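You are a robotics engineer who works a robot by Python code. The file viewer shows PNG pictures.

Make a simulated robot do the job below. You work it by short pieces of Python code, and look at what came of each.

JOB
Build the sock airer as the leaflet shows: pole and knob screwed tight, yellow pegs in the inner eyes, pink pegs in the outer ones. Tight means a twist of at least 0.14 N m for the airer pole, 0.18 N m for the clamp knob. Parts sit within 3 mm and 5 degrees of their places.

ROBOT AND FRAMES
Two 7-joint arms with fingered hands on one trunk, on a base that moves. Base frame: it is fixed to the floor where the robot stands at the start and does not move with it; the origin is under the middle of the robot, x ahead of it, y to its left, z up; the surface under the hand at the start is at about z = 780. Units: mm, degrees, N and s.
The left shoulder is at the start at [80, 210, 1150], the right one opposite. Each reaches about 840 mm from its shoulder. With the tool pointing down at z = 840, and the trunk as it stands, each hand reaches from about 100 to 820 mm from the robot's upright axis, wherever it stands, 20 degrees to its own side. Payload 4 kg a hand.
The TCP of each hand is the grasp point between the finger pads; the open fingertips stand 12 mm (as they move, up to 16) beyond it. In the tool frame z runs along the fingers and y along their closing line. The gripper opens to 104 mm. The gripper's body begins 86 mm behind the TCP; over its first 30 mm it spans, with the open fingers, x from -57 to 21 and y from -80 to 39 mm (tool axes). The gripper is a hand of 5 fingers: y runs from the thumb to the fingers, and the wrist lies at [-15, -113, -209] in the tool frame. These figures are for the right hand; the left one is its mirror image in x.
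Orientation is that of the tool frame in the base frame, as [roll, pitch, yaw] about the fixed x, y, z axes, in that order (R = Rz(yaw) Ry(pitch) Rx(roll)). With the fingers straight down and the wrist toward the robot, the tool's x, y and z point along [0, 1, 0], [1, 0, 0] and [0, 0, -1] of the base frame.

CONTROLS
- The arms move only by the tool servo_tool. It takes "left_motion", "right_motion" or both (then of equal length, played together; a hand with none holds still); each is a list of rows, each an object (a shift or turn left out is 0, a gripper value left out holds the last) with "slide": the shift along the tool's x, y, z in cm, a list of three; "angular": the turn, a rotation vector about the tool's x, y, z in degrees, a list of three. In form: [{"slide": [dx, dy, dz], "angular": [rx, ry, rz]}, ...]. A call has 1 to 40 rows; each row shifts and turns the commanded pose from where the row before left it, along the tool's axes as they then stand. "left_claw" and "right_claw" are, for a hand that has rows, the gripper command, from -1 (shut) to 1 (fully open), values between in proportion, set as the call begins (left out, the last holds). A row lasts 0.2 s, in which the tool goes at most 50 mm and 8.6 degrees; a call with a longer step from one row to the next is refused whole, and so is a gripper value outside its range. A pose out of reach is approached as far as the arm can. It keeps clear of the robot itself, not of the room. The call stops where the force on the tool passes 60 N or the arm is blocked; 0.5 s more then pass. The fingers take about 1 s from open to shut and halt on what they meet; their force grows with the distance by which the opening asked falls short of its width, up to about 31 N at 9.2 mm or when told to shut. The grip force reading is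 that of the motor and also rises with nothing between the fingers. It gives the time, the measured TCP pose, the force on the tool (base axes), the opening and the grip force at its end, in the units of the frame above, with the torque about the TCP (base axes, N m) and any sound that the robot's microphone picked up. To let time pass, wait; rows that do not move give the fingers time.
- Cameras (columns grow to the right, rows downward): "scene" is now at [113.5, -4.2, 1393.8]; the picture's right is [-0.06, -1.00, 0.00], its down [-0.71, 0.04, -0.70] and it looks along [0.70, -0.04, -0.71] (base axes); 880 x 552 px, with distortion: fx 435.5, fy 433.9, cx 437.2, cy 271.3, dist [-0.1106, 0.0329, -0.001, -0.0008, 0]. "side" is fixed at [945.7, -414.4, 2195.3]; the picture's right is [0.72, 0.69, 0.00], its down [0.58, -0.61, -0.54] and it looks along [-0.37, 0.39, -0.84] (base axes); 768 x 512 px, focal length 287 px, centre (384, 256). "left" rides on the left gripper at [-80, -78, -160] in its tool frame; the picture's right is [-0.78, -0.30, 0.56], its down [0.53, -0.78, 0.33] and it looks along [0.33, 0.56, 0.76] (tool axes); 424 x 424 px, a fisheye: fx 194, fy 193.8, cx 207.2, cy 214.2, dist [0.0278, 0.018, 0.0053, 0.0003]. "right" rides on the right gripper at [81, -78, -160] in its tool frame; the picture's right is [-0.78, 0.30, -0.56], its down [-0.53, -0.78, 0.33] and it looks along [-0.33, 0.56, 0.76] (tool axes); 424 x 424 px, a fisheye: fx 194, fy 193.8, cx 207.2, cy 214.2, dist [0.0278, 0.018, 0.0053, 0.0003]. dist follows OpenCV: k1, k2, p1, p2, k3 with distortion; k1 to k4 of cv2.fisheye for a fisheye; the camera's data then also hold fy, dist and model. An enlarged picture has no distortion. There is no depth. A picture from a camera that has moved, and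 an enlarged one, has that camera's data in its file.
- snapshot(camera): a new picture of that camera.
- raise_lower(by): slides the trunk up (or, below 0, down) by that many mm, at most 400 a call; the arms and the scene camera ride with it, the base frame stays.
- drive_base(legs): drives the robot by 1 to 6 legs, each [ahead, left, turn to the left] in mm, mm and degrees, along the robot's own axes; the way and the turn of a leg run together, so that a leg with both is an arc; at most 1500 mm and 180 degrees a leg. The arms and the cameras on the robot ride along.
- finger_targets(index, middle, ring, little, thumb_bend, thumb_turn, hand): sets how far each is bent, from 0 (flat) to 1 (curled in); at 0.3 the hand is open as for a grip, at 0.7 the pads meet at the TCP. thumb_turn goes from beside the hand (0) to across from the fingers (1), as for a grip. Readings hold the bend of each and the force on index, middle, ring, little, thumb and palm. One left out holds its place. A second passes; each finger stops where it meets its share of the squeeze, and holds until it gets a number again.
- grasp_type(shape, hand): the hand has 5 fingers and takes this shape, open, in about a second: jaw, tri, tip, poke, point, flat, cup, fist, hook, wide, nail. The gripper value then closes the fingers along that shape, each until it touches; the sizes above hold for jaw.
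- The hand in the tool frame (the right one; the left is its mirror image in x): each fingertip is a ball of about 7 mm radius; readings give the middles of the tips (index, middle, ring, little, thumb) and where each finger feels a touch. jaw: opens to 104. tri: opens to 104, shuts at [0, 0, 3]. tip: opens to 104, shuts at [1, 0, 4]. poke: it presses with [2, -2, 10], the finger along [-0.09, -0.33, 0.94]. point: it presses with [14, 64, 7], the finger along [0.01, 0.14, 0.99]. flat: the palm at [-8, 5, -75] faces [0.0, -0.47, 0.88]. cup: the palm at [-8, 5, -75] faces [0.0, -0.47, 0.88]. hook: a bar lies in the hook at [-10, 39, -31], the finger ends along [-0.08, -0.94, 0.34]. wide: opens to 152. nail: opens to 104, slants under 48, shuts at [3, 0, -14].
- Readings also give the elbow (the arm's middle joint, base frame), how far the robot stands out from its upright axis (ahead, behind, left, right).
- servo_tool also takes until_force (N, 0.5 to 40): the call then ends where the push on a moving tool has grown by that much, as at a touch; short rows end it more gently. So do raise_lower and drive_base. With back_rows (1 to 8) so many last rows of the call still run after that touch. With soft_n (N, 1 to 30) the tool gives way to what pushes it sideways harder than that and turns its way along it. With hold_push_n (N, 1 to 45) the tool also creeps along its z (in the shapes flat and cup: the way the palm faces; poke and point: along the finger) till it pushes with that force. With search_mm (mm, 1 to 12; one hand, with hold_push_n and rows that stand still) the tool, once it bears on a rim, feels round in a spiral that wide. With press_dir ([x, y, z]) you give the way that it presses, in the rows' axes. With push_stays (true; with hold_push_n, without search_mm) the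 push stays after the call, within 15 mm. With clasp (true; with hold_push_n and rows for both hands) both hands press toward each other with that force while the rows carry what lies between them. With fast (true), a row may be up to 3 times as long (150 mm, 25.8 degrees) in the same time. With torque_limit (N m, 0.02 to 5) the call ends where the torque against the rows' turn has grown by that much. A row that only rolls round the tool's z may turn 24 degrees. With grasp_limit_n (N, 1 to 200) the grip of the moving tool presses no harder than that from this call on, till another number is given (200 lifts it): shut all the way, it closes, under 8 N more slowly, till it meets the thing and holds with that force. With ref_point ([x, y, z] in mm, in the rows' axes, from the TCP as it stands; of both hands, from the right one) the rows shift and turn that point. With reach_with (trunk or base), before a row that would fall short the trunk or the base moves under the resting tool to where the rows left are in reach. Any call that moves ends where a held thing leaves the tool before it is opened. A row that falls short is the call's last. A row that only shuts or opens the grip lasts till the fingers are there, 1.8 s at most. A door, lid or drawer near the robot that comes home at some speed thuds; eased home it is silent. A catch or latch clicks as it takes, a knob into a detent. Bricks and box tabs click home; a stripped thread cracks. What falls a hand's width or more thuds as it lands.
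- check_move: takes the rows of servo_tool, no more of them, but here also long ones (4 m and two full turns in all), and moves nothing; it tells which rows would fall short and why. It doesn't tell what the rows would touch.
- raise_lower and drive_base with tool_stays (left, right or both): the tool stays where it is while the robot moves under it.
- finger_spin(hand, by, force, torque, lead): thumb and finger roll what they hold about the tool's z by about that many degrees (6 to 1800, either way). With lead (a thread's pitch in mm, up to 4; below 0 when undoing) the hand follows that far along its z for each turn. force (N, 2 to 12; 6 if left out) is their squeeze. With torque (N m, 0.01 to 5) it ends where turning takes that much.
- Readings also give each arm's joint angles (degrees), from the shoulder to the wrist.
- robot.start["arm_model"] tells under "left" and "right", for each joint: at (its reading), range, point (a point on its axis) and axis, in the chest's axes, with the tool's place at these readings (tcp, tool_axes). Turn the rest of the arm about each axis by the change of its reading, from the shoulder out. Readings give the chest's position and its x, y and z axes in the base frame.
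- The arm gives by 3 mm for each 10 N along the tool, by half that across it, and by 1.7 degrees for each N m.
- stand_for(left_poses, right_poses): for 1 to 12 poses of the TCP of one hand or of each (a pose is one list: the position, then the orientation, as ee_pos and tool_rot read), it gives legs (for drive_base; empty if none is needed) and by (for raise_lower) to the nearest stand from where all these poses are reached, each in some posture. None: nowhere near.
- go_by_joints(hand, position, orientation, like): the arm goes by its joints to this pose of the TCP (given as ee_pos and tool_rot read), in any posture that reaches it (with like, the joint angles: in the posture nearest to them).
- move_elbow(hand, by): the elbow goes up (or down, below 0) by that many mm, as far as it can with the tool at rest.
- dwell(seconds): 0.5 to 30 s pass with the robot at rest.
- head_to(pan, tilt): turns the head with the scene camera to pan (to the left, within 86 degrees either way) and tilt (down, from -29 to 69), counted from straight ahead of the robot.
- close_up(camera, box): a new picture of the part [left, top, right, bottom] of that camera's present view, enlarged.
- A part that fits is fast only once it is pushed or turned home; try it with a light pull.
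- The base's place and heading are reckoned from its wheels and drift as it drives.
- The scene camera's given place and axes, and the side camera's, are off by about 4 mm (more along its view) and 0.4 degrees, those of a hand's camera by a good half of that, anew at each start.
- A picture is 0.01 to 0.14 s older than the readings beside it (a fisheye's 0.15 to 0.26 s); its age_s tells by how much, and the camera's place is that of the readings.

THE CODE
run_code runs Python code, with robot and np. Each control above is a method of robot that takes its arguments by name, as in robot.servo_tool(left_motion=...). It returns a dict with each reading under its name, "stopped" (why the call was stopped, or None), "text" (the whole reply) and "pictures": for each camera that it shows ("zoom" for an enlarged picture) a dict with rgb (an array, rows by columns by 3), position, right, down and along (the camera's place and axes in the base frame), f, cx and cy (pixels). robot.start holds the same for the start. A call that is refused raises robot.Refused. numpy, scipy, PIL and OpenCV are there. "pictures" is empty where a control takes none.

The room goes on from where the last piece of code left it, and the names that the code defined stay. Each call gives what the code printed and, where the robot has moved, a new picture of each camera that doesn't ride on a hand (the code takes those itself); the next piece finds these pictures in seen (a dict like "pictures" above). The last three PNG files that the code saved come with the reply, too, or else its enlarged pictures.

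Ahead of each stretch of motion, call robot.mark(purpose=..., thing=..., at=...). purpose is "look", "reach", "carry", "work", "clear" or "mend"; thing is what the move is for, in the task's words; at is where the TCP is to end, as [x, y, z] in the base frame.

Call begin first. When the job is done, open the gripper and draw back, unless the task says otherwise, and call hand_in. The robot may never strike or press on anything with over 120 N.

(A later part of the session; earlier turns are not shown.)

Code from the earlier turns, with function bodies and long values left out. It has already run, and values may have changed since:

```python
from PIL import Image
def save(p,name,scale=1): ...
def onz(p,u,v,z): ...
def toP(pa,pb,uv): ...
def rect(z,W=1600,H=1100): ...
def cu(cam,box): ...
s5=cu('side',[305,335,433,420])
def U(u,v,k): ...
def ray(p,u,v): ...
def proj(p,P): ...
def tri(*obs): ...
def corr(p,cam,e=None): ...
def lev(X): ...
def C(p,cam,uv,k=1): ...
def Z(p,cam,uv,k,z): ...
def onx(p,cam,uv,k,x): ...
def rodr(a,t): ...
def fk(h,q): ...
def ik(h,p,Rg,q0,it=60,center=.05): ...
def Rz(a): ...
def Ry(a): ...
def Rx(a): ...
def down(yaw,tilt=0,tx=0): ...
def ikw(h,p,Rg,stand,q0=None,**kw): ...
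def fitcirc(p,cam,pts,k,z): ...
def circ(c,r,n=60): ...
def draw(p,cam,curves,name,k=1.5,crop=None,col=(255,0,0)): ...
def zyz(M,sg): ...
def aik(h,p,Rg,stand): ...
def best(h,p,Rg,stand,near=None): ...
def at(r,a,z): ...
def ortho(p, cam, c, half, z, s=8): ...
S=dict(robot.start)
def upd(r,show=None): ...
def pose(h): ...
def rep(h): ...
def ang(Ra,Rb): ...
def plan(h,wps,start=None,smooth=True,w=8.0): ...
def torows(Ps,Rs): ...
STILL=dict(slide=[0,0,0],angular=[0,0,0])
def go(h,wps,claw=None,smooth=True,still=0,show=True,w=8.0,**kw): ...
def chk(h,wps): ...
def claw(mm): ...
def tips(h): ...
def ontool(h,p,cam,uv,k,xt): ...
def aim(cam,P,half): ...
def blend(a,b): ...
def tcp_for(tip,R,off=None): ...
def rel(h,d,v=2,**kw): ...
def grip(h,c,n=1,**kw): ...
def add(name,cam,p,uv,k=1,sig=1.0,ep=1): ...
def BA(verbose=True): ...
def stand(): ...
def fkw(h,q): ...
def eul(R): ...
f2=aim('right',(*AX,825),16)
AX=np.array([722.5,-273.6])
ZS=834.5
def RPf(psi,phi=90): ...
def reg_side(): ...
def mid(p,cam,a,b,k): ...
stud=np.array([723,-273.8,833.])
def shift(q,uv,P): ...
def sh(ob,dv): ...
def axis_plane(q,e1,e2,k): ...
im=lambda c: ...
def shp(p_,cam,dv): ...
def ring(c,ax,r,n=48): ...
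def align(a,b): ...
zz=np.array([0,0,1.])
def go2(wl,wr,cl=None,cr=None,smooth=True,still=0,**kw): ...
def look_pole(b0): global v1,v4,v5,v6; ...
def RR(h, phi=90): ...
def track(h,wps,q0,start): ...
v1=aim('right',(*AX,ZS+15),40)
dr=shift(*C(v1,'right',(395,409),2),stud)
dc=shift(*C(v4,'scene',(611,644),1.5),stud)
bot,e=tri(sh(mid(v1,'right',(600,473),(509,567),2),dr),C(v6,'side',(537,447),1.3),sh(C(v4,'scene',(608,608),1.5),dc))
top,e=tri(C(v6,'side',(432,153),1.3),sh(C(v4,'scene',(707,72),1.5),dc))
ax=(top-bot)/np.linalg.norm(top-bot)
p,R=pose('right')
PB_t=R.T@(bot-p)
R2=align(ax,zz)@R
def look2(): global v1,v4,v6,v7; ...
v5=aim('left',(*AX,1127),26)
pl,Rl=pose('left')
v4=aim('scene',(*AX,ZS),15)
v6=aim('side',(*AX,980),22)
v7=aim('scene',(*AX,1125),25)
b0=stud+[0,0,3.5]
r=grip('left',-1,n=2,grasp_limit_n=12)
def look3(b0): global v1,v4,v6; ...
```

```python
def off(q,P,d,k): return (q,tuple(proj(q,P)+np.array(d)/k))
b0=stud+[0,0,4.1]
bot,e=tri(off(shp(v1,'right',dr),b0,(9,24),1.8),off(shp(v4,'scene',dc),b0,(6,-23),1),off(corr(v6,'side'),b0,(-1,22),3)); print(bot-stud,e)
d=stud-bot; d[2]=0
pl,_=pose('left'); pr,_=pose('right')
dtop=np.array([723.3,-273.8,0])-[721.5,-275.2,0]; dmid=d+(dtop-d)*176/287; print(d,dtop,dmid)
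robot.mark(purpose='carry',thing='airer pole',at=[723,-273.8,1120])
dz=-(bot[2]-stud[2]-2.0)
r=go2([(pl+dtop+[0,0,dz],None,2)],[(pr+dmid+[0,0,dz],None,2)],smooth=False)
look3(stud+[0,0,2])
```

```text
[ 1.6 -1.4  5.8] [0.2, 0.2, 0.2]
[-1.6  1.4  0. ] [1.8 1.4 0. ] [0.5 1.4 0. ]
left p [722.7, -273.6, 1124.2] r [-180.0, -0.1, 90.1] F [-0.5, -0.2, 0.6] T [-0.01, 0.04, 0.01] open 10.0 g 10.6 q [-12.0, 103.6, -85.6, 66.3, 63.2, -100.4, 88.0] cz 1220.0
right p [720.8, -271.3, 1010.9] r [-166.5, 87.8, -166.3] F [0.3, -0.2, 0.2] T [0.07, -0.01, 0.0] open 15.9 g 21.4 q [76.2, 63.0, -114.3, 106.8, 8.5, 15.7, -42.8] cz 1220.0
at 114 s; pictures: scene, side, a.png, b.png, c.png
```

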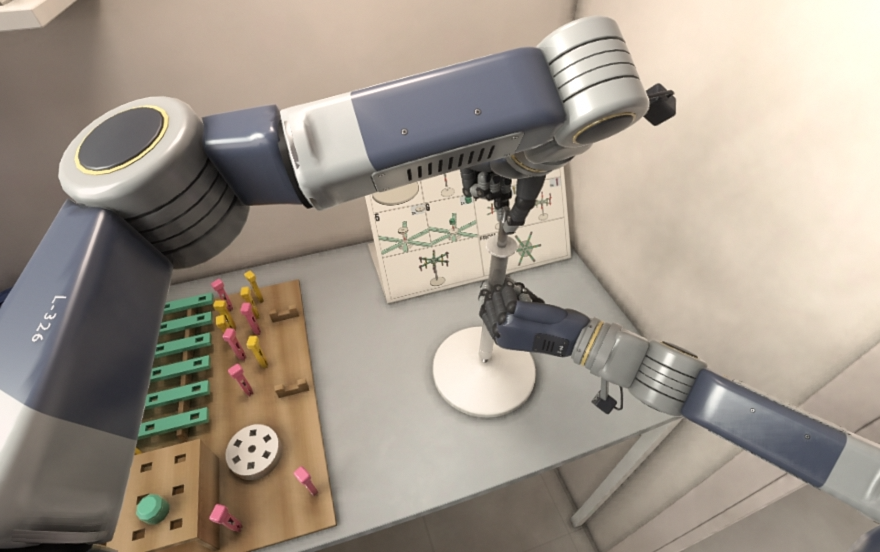

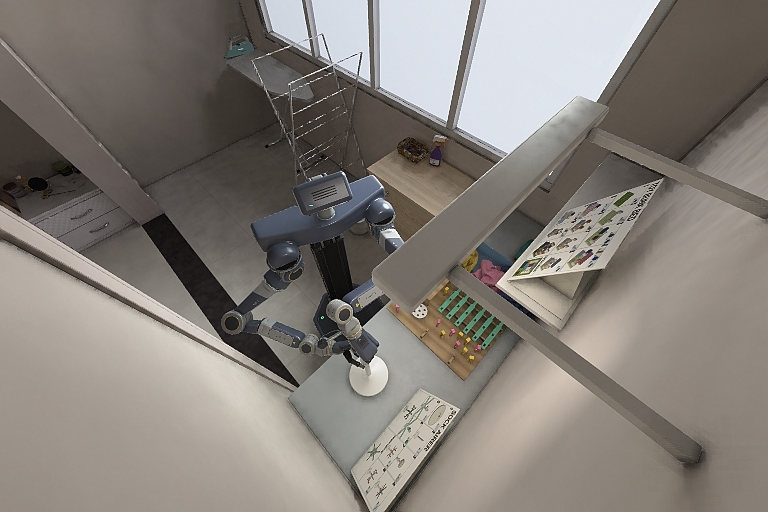

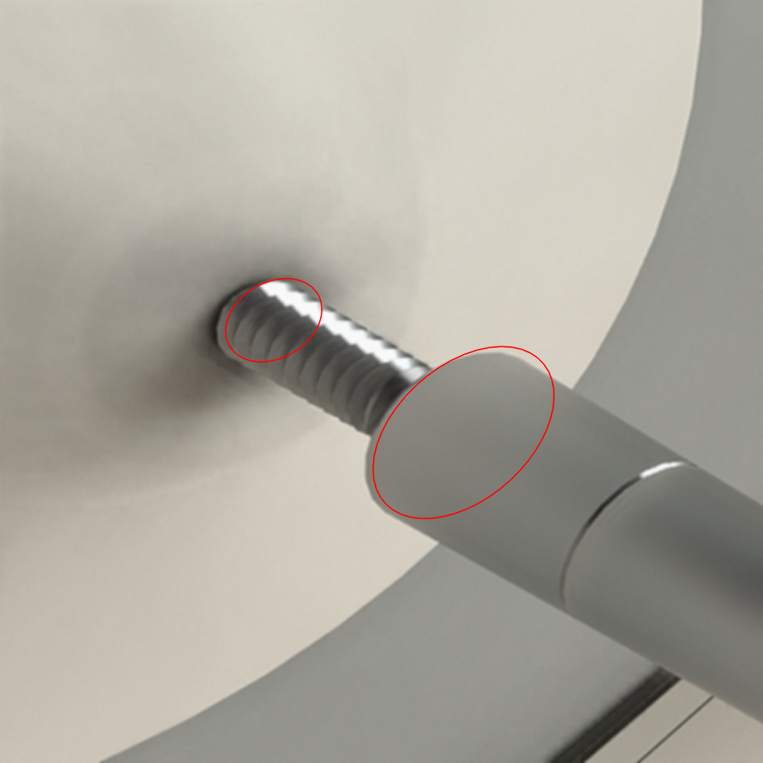

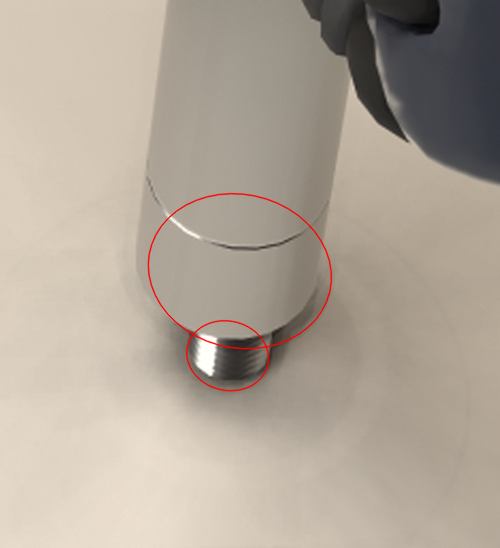

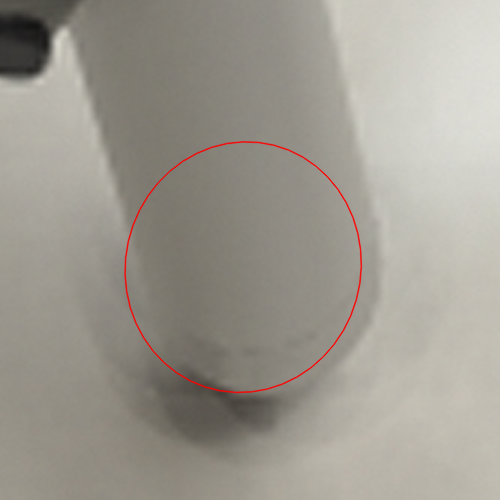

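```python
pl,_=pose('left'); pr,_=pose('right')
c=np.array([-.5,-.45,0])
r=go2([(pl+[0,0,-.5],None,1),(pl+[0,0,-9],None,1.1)],[(pr+c+[0,0,-.5],None,1),(pr+c+[0,0,-9],None,1.1)],smooth=False,until_force=3)
print(pose('left')[0]-pl,pose('right')[0]-pr)
look3(stud+[0,0,-2])
```

```text
left p [722.6, -273.8, 1114.5] r [-180.0, -0.1, 90.1] F [-0.7, 0.1, 0.2] T [0.01, -0.01, -0.03] open 10.2 g 5.4 q [-11.9, 102.6, -85.9, 67.0, 62.5, -100.0, 88.8] cz 1220.0
right p [718.0, -272.1, 1001.8] r [-166.5, 87.8, -166.3] F [0.2, -0.2, -2.3] T [0.04, 0.0, -0.01] open 15.9 g 21.9 q [76.6, 62.0, -115.3, 105.7, 7.8, 16.8, -43.5] cz 1220.0
[-0.1 -0.2 -9.7] [-2.8 -0.8 -9.1]
at 117 s; pictures: scene, side, a.png, b.png, c.png
```

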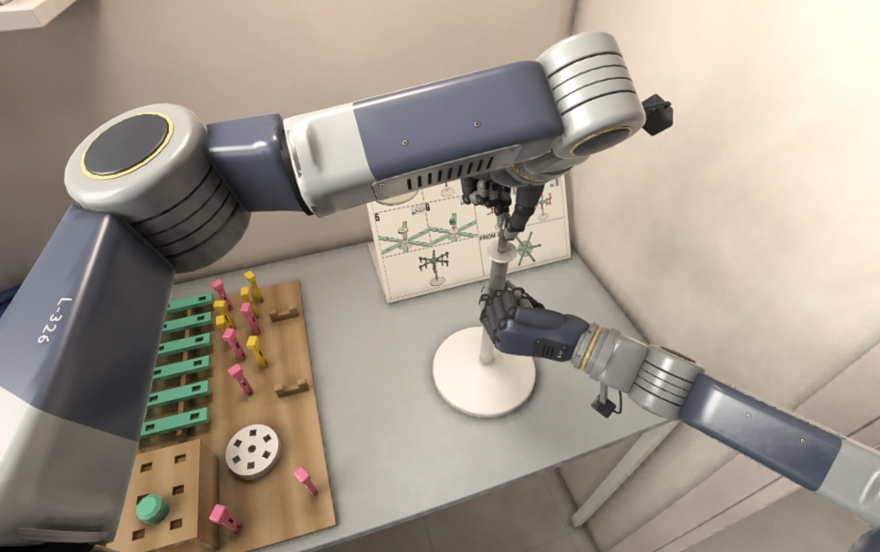

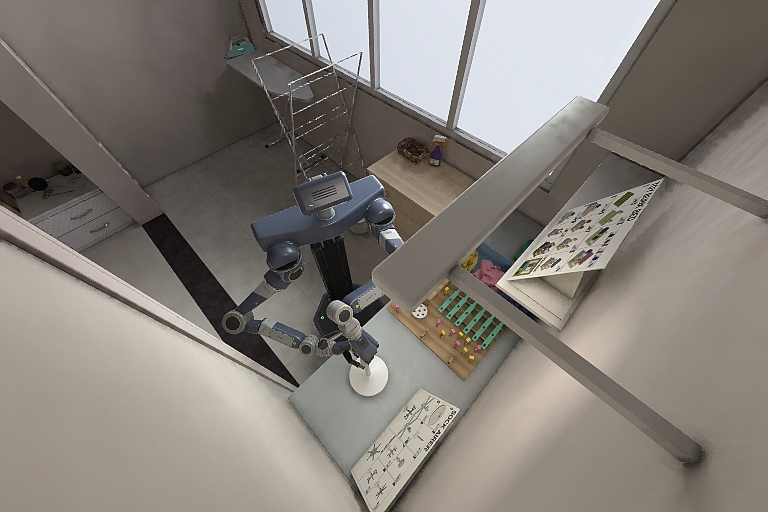

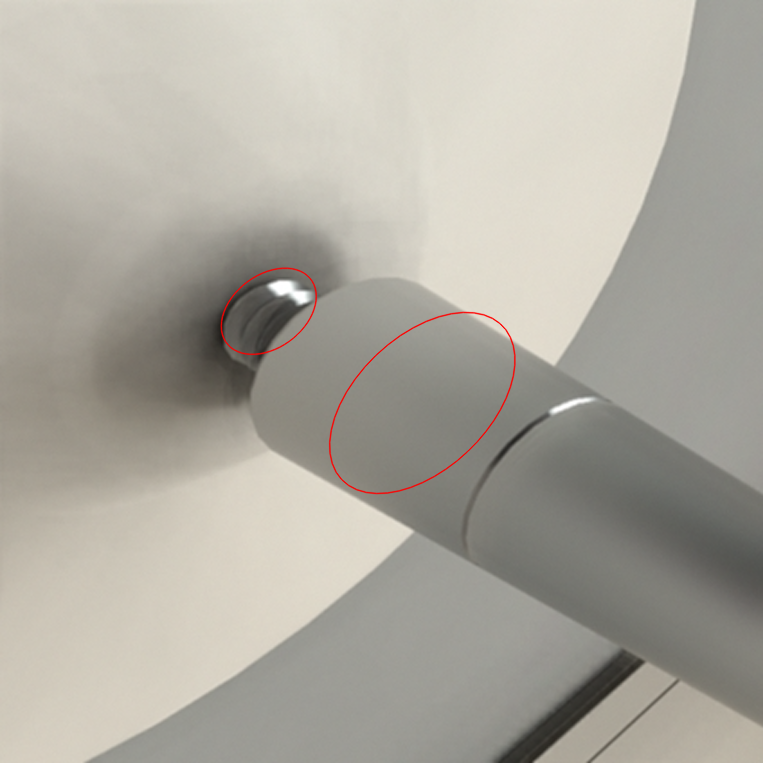

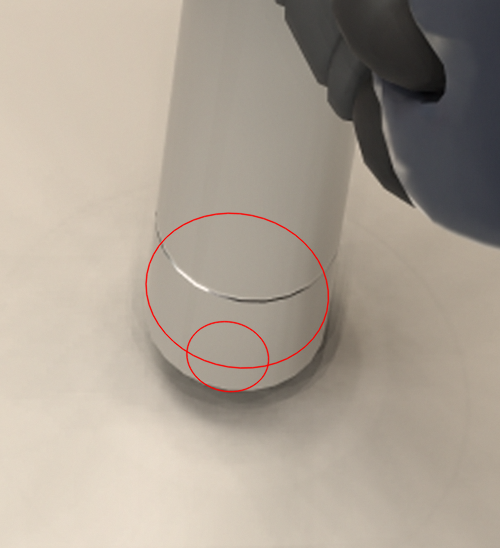

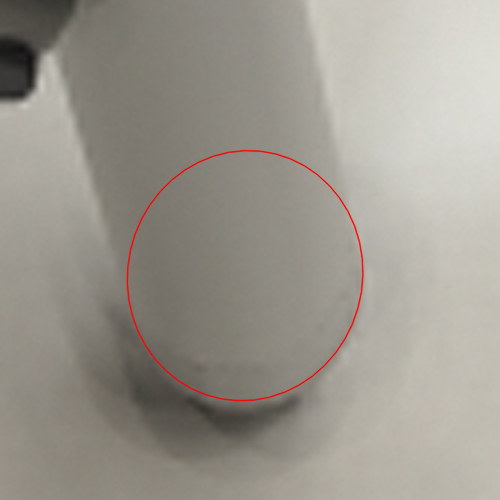

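```python
pl,_=pose('left'); pr,_=pose('right')
r=go2([(pl+[0,0,-9],None,1.1)],[(pr+[0,0,-9],None,1.1)],smooth=False,until_force=3)
print(pose('left')[0]-pl,pose('right')[0]-pr,S['left_finger forces'],S['left_fingertips'],r.get('left_touch'))
print([l for l in r['text'].split('\n') if not l.startswith(('left_','right_','chest','head','stands','robot','trunk'))])
v1=aim('right',(*AX,ZS-8),26)
draw(shp(v1,'right',dr),'none',[ring(stud-[0,0,h_],zz,11) for h_ in (8,12,16)]+[circ(stud-[0,0,16],5)],'a.png',1.8)
```

```text
STOPPED: stopped in row 3 (right hand): the force on the tool changed by as much as was asked; the commanded pose now lies on the row's line, as far along as the tool got
left p [723.8, -273.2, 1112.2] r [-179.9, -0.1, 90.1] F [1.3, 0.4, -0.1] T [-0.02, 0.01, -0.01] open 11.7 g 5.0 q [-11.8, 102.3, -85.9, 67.0, 62.3, -99.9, 88.8] cz 1219.4
right p [719.5, -270.4, 999.7] r [-166.5, 87.8, -166.3] F [2.0, 0.9, -1.8] T [0.03, 0.01, 0.0] open 15.8 g 21.8 q [76.5, 61.7, -115.3, 105.4, 7.7, 16.9, -43.6] cz 1219.4
[ 1.2  0.6 -2.3] [ 1.5  1.7 -2.1] [4.7, 0.0, 0.0, 0.1, 3.3, 0.1] [[-1.3, 10.2, 4.6], [8.7, -1.3, -58.3], [25.0, -4.0, -65.5], [36.6, -6.0, -69.9], [-1.0, -10.7, 2.1]] [[-1.6, 5.9, 3.8], None, None, None, [0.6, -5.1, 2.4]]
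['t: 117.7', "left joints allow a turn about the tool's z of: [150.0, -50.0]", "right joints allow a turn about the tool's z of: [250.0, -70.0]", "stopped in row 3 (right hand): the force on the tool changed by as much as was asked; the commanded pose now lies on the row's line, as far along as the tool got"]
at 118 s; pictures: scene, side, a.png
```

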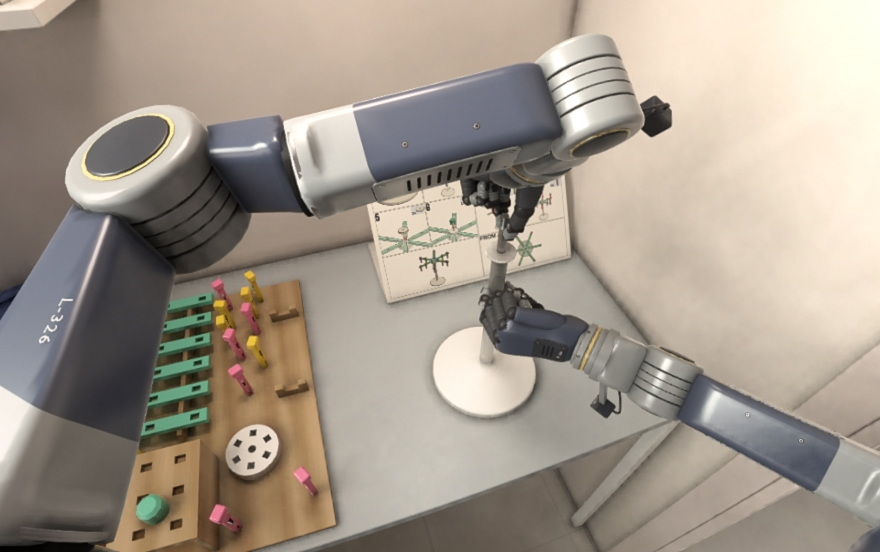

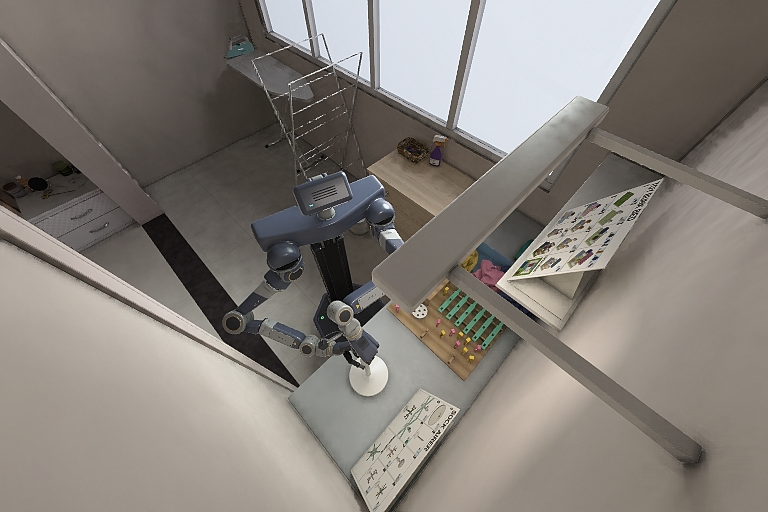

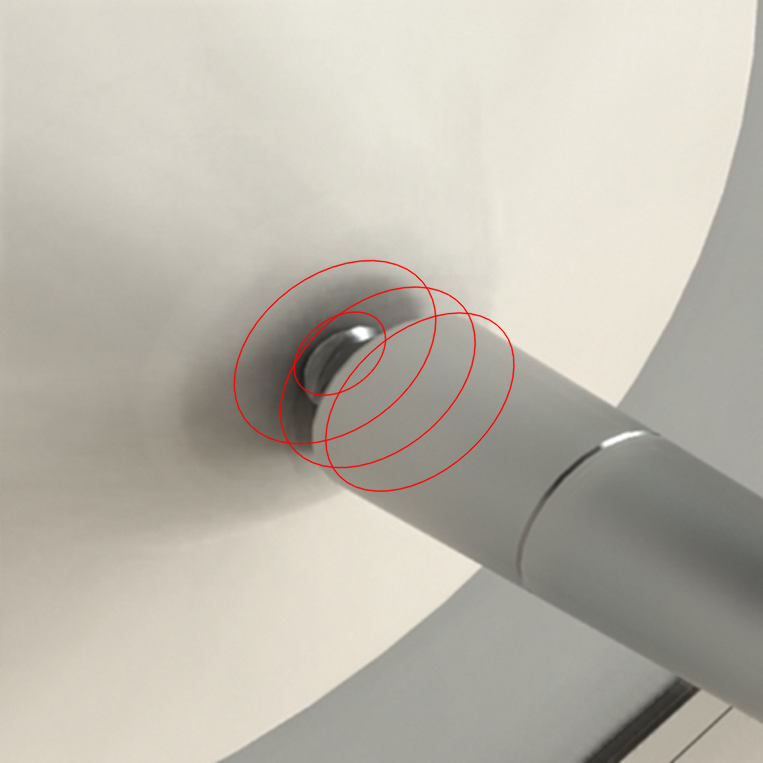

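```python
def extra(r): print([l for l in r['text'].split('\n') if not l.startswith(('left_','right_','chest','head','stands','robot','trunk','t:'))])
robot.mark(purpose='work',thing='airer pole',at=[723,-273.8,1106])
r=grip('right',claw(30))
r=upd(robot.finger_spin(hand='left',by=1080,force=8,torque=0.08,lead=1.5)); rep('both'); extra(r)
v1=aim('right',(*AX,ZS-8),26)
draw(shp(v1,'right',dr),'none',[ring(stud-[0,0,h_],zz,11) for h_ in (8,12,16)]+[circ(stud-[0,0,16],5)],'a.png',1.8)
```

```text
right p [718.4, -271.9, 999.4] r [-164.0, 87.8, -163.8] F [1.5, -0.7, -0.1] T [0.01, 0.06, 0.0] open 29.5 g 0.1 q [76.6, 61.8, -115.4, 105.6, 7.7, 16.8, -43.6] cz 1219.4
left p [722.8, -273.9, 1109.1] r [-179.9, -0.1, 90.1] F [-0.1, -0.4, 0.2] T [-0.03, -0.03, 0.01] open 22.9 g 0.1 q [-11.8, 101.9, -86.0, 67.2, 62.0, -99.6, 89.1] cz 1218.5
right p [718.2, -271.9, 999.5] r [-164.0, 87.8, -163.8] F [-0.9, 0.0, 0.5] T [0.01, 0.01, 0.0] open 29.6 g 0.0 q [76.6, 61.8, -115.4, 105.5, 7.7, 16.8, -43.6] cz 1218.5
['fingers rolled: 1077.0', 'strokes: 16']
at 151 s; pictures: scene, side, a.png
```

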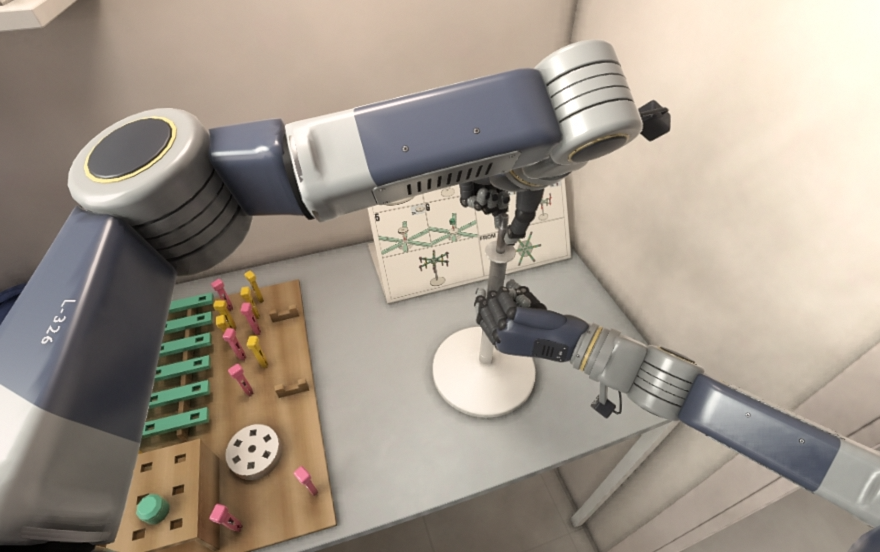

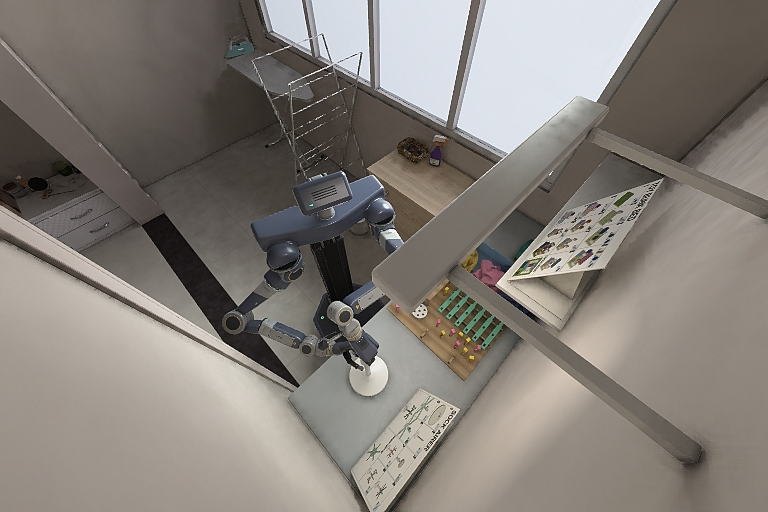

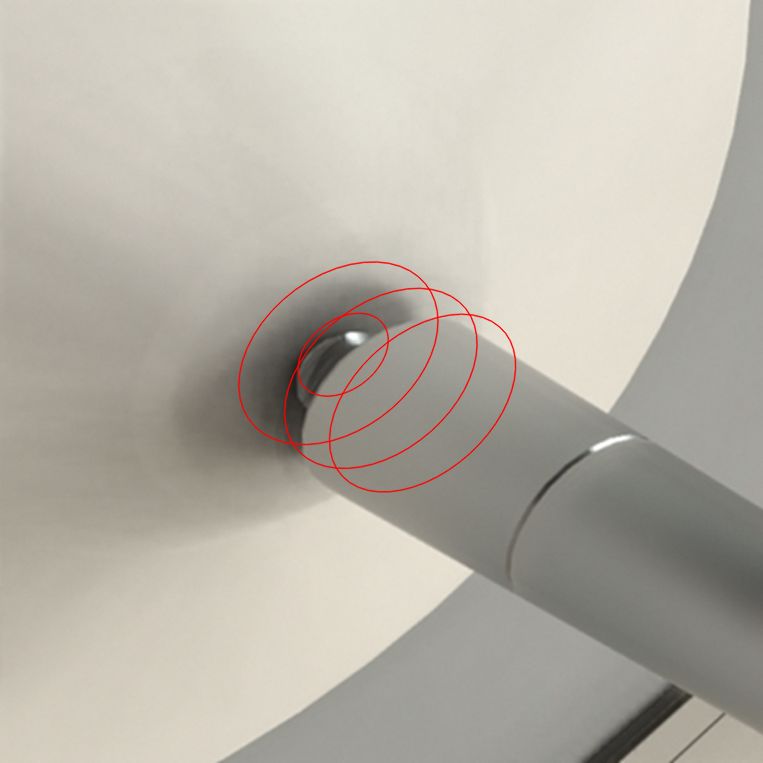

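```python
v7=aim('scene',(*AX,1110),25); v6=aim('side',(*AX,835),22)
b0=stud-[0,0,10]
draw(shp(v7,'scene',dc),'none',[ring(b0+zz*309,zz,3.9),ring(b0+zz*252.5,zz,20)],'a.png',1)
v5=aim('left',(*AX,1110),26); pl,Rl=pose('left')
draw(v5,'left',[ring(b0+zz*309,zz,3.9),ring(b0+zz*252.5,zz,20)]+[t for t in tips('left')[[0,4]]],'b.png',1.5)
a_=ortho(s5,'side',AX,100,790,4); b_=ortho(v6,'side',AX,100,790,4)
Image.fromarray(blend({'rgb':a_},{'rgb':b_})).save('c.png')
print(S['left_fingertips'],S['left_bend'])
```

```text
[[-1.2, 15.8, 4.1], [7.7, -3.1, -51.2], [26.2, -6.4, -58.8], [36.2, -6.7, -64.6], [0.3, -15.6, 1.9]] [0.63, 0.95, 0.98, 0.99, 0.61, 1.0]
at 151 s; pictures: a.png, b.png, c.png
```

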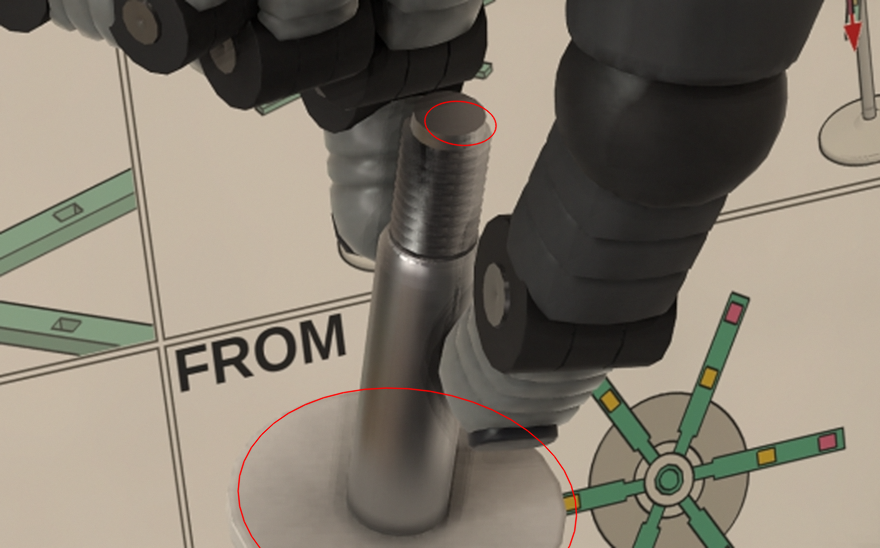

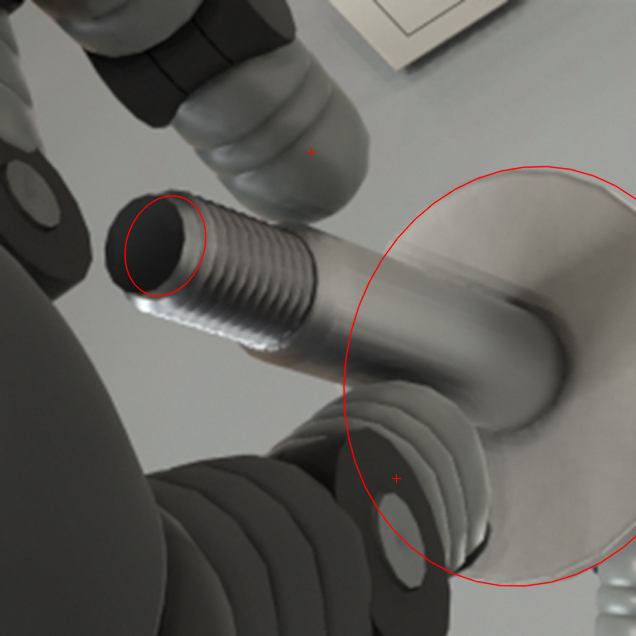

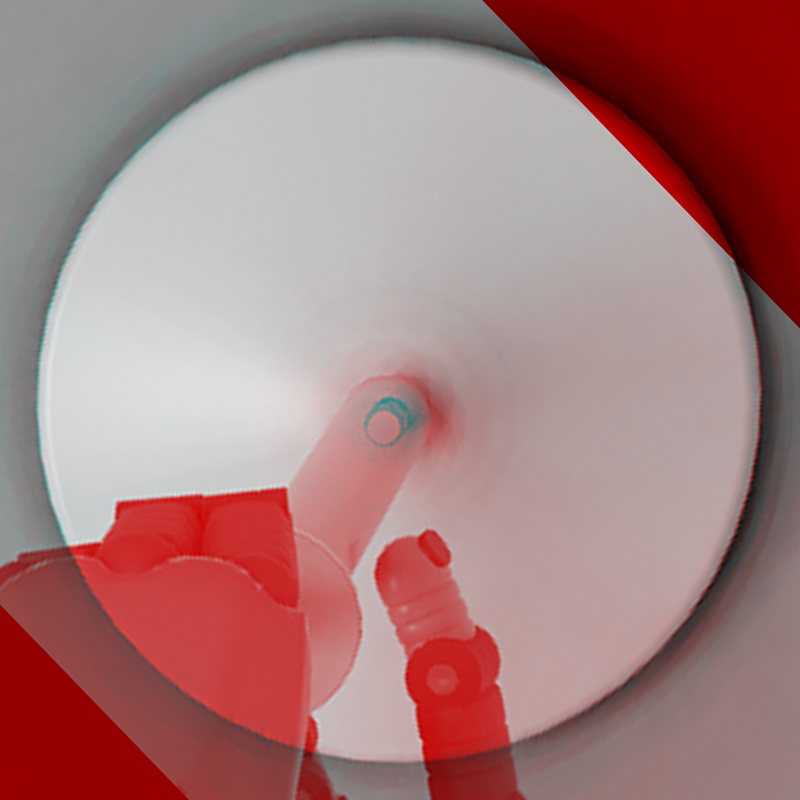

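```python
vA=aim('right',(*AX,ZS-8),16)
r=rel('left',(0.3,0.6,1),2,claw=-1,grasp_limit_n=25,still=5); print(S['left_finger forces'],r.get('left_touch'))
r=upd(robot.servo_tool(left_motion=[STILL]*3+[dict(slide=[0,0,0],angular=[0,0,8])]*14+[STILL]*2,hold_push_n=5,torque_limit=0.12)); rep('left'); extra(r); print(S['left_finger forces'],r.get('left_touch'),r.get('left_mean force'))
vB=aim('right',(*AX,ZS-8),16)
Image.fromarray(np.concatenate([vA['rgb'],vB['rgb']],1)).resize((1272,636)).save('a.png'); print(vA['cx'],vA['cy'],vB['cx'],vB['cy'])
```

```text
left p [722.6, -273.5, 1108.5] r [-180.0, -0.1, 90.1] F [0.9, -1.9, -0.3] T [0.0, -0.06, 0.0] open 4.4 g 25.0 q [-11.7, 101.9, -86.0, 67.3, 62.0, -99.6, 89.1] cz 1218.5
[23.9, 0.0, 0.0, 0.0, 22.9, 0.0] [[0.5, 5.5, 3.8], None, None, None, [1.5, -5.2, 3.1]]
left p [723.2, -272.7, 1106.8] r [179.6, 0.1, -21.9] F [-2.5, 2.6, 4.0] T [-0.01, 0.04, 0.04] open 4.4 g 25.1 q [-0.8, 88.4, -61.2, 52.6, 97.1, -84.9, -43.8] cz 1218.9
["left joints allow a turn about the tool's z of: [40.0, -160.0]"]
[23.7, 0.0, 0.0, 0.0, 25.3, 0.1] [[-0.3, 6.0, 3.3], None, None, None, [0.1, -5.9, 2.3]] [-1.0, 2.62, 4.77]
1458.2 688.9 1464.4 677.3
at 157 s; pictures: scene, side, a.png
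```

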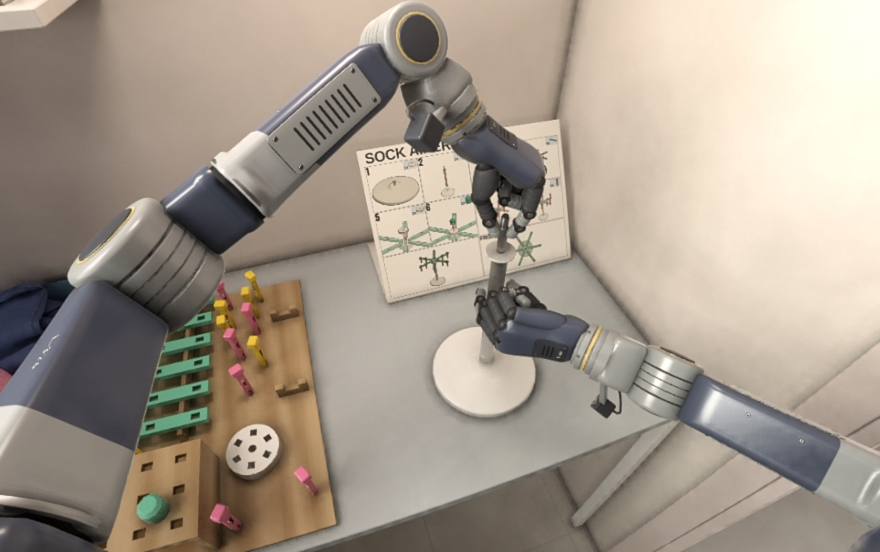

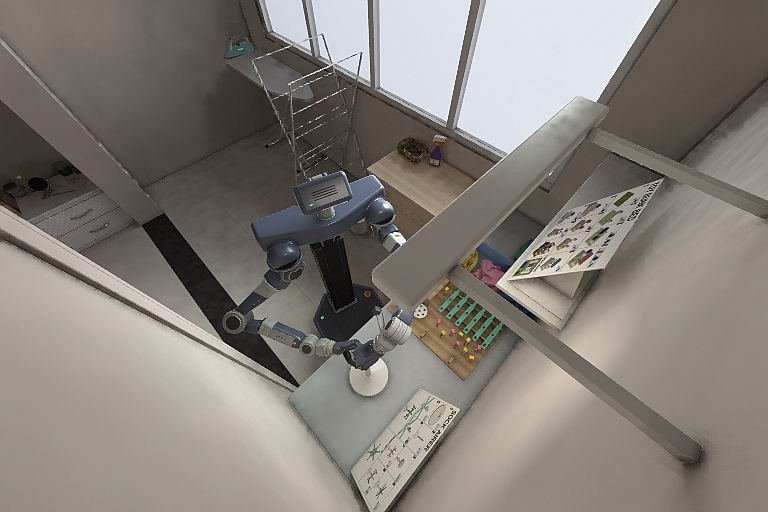

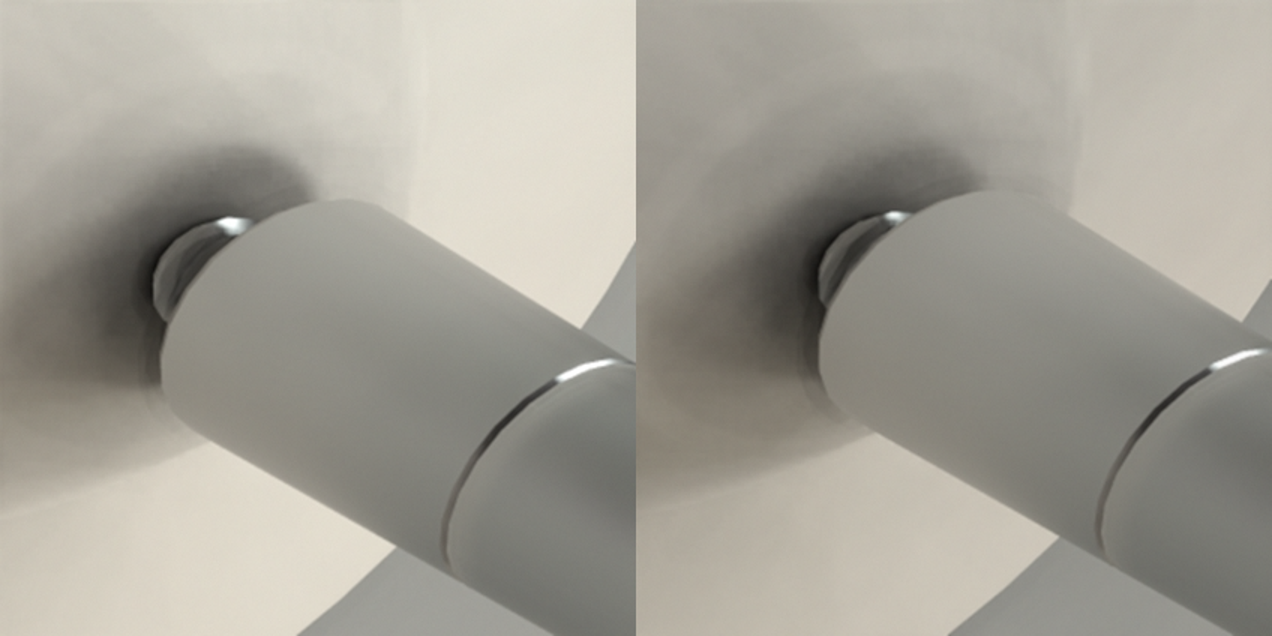

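```python
vA=vB
r=upd(robot.finger_spin(hand='left',by=360,force=12,torque=0.12,lead=1.5)); rep('left'); extra(r)
vB=aim('right',(*AX,ZS-8),16)
Image.fromarray(np.concatenate([vA['rgb'],vB['rgb']],1)).resize((1272,636)).save('a.png'); print(vA['cx'],vA['cy'],vB['cx'],vB['cy'])
```

```text
left p [722.9, -273.6, 1105.2] r [179.8, 0.2, -21.9] F [0.4, 0.9, -0.2] T [0.04, 0.01, 0.01] open 12.4 g 0.0 q [-0.9, 88.2, -61.4, 52.6, 96.9, -84.8, -43.7] cz 1218.3
['fingers rolled: 389.0', 'strokes: 5']
1464.4 677.3 1464.4 677.3
at 168 s; pictures: scene, side, a.png
```

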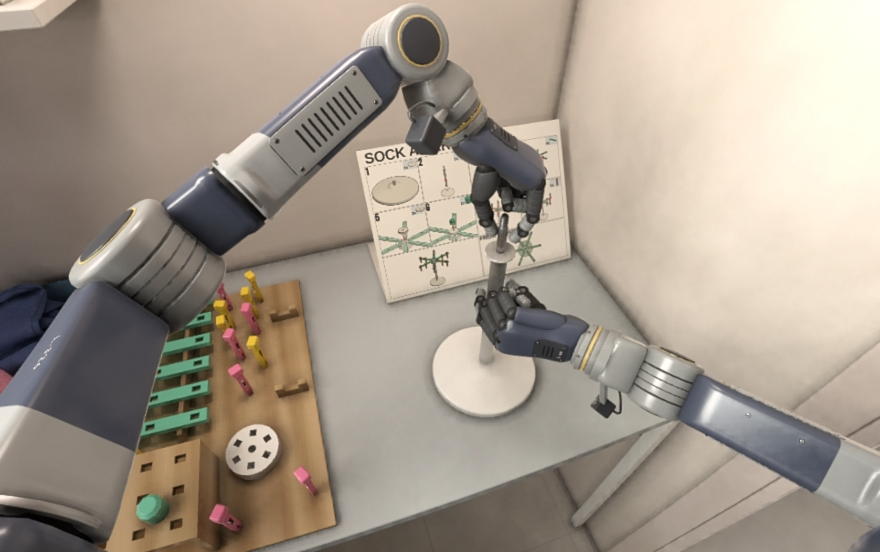

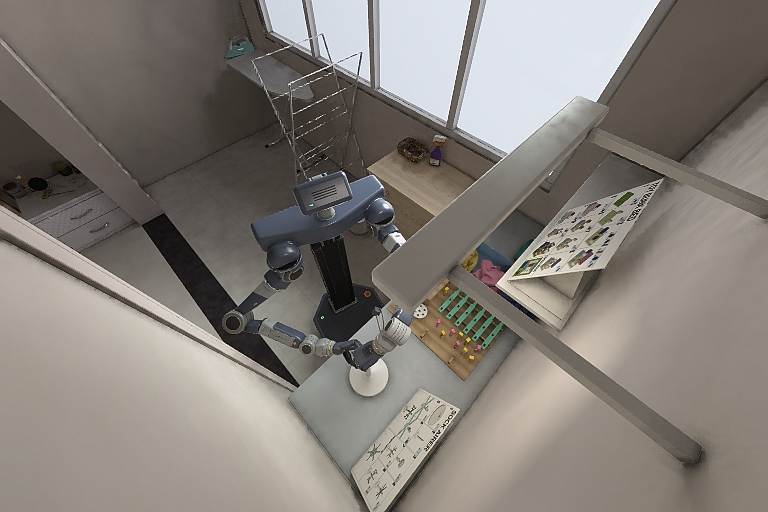

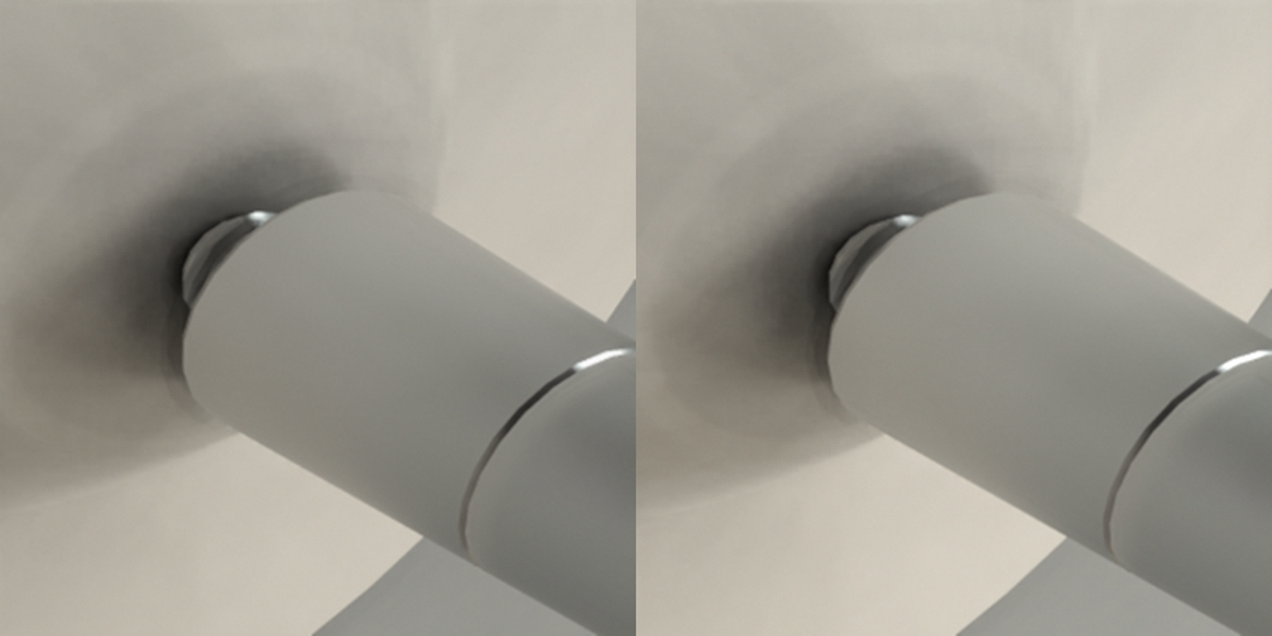

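```python
def yawof(h):
    R=pose(h)[1]; return np.degrees(np.arctan2(R[1,1],R[0,1]))
def roll(a,step,dz=0,dxy=(0,0)):
    n=int(np.ceil(abs(a)/step)); wts=np.array([.5]+[1]*(n-1)+[.5]); wts=wts/wts.sum()
    return [dict(slide=[0,0,0],angular=[0,0,float(a*w_)]) for w_ in wts]
def stroke(h,P,y0,y1,op,lim,push,tl,step=12):
    p,R=pose(h); d=np.array(P)-p; d[:2]=np.where(np.abs(d[:2])>1.2,d[:2]*.6,0)
    rows=[STILL,dict(slide=(R.T@d/10).tolist(),angular=[0,0,0])]+(roll(yawof(h)-y0,18) if abs(yawof(h)-y0)>3 else [])
    r=upd(robot.servo_tool(**{h+'_motion':rows,h+'_claw':claw(op)}))
    if r['stopped']: return r
    r=upd(robot.servo_tool(**{h+'_motion':[STILL],h+'_claw':-1},grasp_limit_n=lim)); g=S[h+'_grasp_force']; f0=S[h+'_contact_force']
    r=upd(robot.servo_tool(**{h+'_motion':[STILL]+roll(y0-y1,step)+[STILL]*2},hold_push_n=push,torque_limit=tl))
    print('yaw',round(yawof(h)),S[h+'_ee_pos'],'g',g,S[h+'_grasp_force'],'F0',f0,'F',r.get(h+'_mean force'),'T',S[h+'_wrist_torque'])
    return r
vA=vB; ztop=1132.3
for k in range(3):
    r=stroke('left',(723,-273.3,ztop-22.5),25,-138,30,20,4,0.15); ztop-=.68
    if r['stopped']: break
vB=aim('right',(*AX,ZS-8),16)
Image.fromarray(np.concatenate([vA['rgb'],vB['rgb']],1)).resize((1272,636)).save('a.png'); print(vA['cx'],vA['cy'],vB['cx'],vB['cy'])
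```

```text
STOPPED: stopped in row 4 (left hand): the held thing left the tool; the commanded pose is now the measured one
yaw 12 [722.4, -278.9, 1107.4] g 19.9 19.6 F0 [1.1, -1.7, 0.7] F None T [0.01, 0.02, 0.05]
1464.4 677.3 1455.7 691.3
at 174 s; pictures: scene, side, a.png
```

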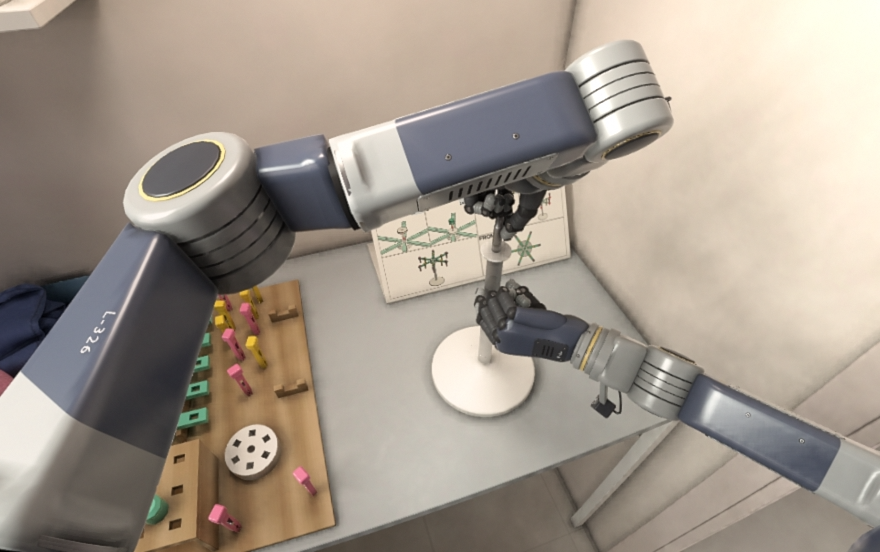

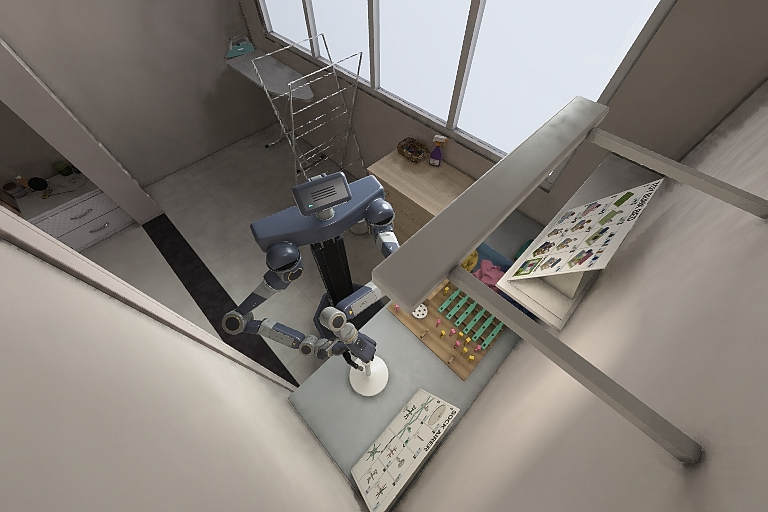

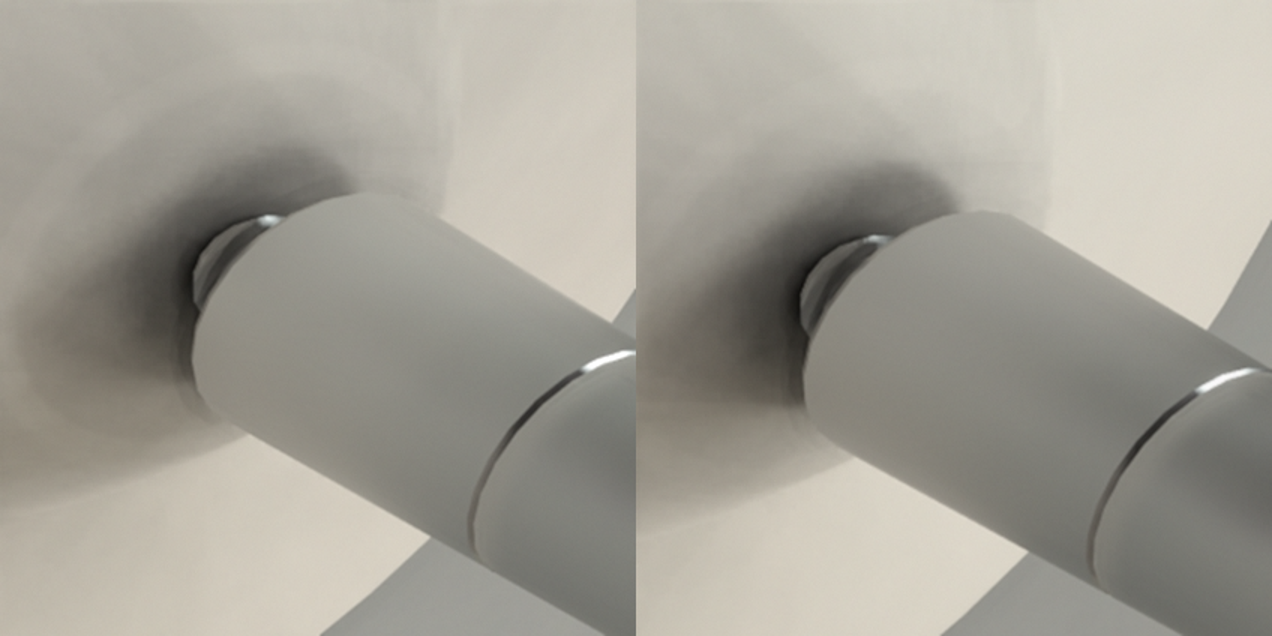

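```python
rep('both'); extra(r); print(S['left_fingertips'],S['left_finger forces'],S['right_finger forces'])
v7=aim('scene',(*AX,1110),25); v6=aim('side',(*AX,835),22)
b0=stud-[0,0,10]
draw(shp(v7,'scene',dc),'none',[ring(b0+zz*309,zz,3.9),ring(b0+zz*252.5,zz,20)],'a.png',1)
v5=aim('left',(*AX,1110),30); pl,Rl=pose('left')
draw(v5,'left',[ring(b0+zz*309,zz,3.9),ring(b0+zz*252.5,zz,20)]+[t for t in tips('left')[[0,4]]],'b.png',1.5)
b_=ortho(v6,'side',AX,100,790,4)
Image.fromarray(blend({'rgb':a_},{'rgb':b_})).save('c.png')
```

```text
left p [722.4, -278.9, 1107.4] r [-179.8, 0.2, 102.5] F [-1.5, -3.5, 0.5] T [0.01, 0.02, 0.05] open 0.0 g 19.6 q [-17.3, 98.6, -82.0, 60.3, 56.1, -108.1, 96.2] cz 1219.4
right p [716.6, -274.5, 999.8] r [-167.1, 87.9, -167.0] F [0.3, -0.6, 0.1] T [0.01, -0.01, 0.04] open 28.5 g 0.1 q [76.6, 61.8, -115.3, 105.6, 7.7, 16.8, -43.6] cz 1219.4
["left joints allow a turn about the tool's z of: [160.0, -40.0]", 'stopped in row 4 (left hand): the held thing left the tool; the commanded pose is now the measured one']
[[-3.0, -1.8, 0.7], [8.4, -3.5, -51.3], [25.3, -6.6, -58.8], [35.9, -8.7, -65.3], [3.9, -3.8, 0.2]] [0.2, 0.1, 0.0, 0.1, 0.0, 0.0] [0.0, 0.0, 0.0, 0.1, 0.0, 0.0]
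at 174 s; pictures: a.png, b.png, c.png
```

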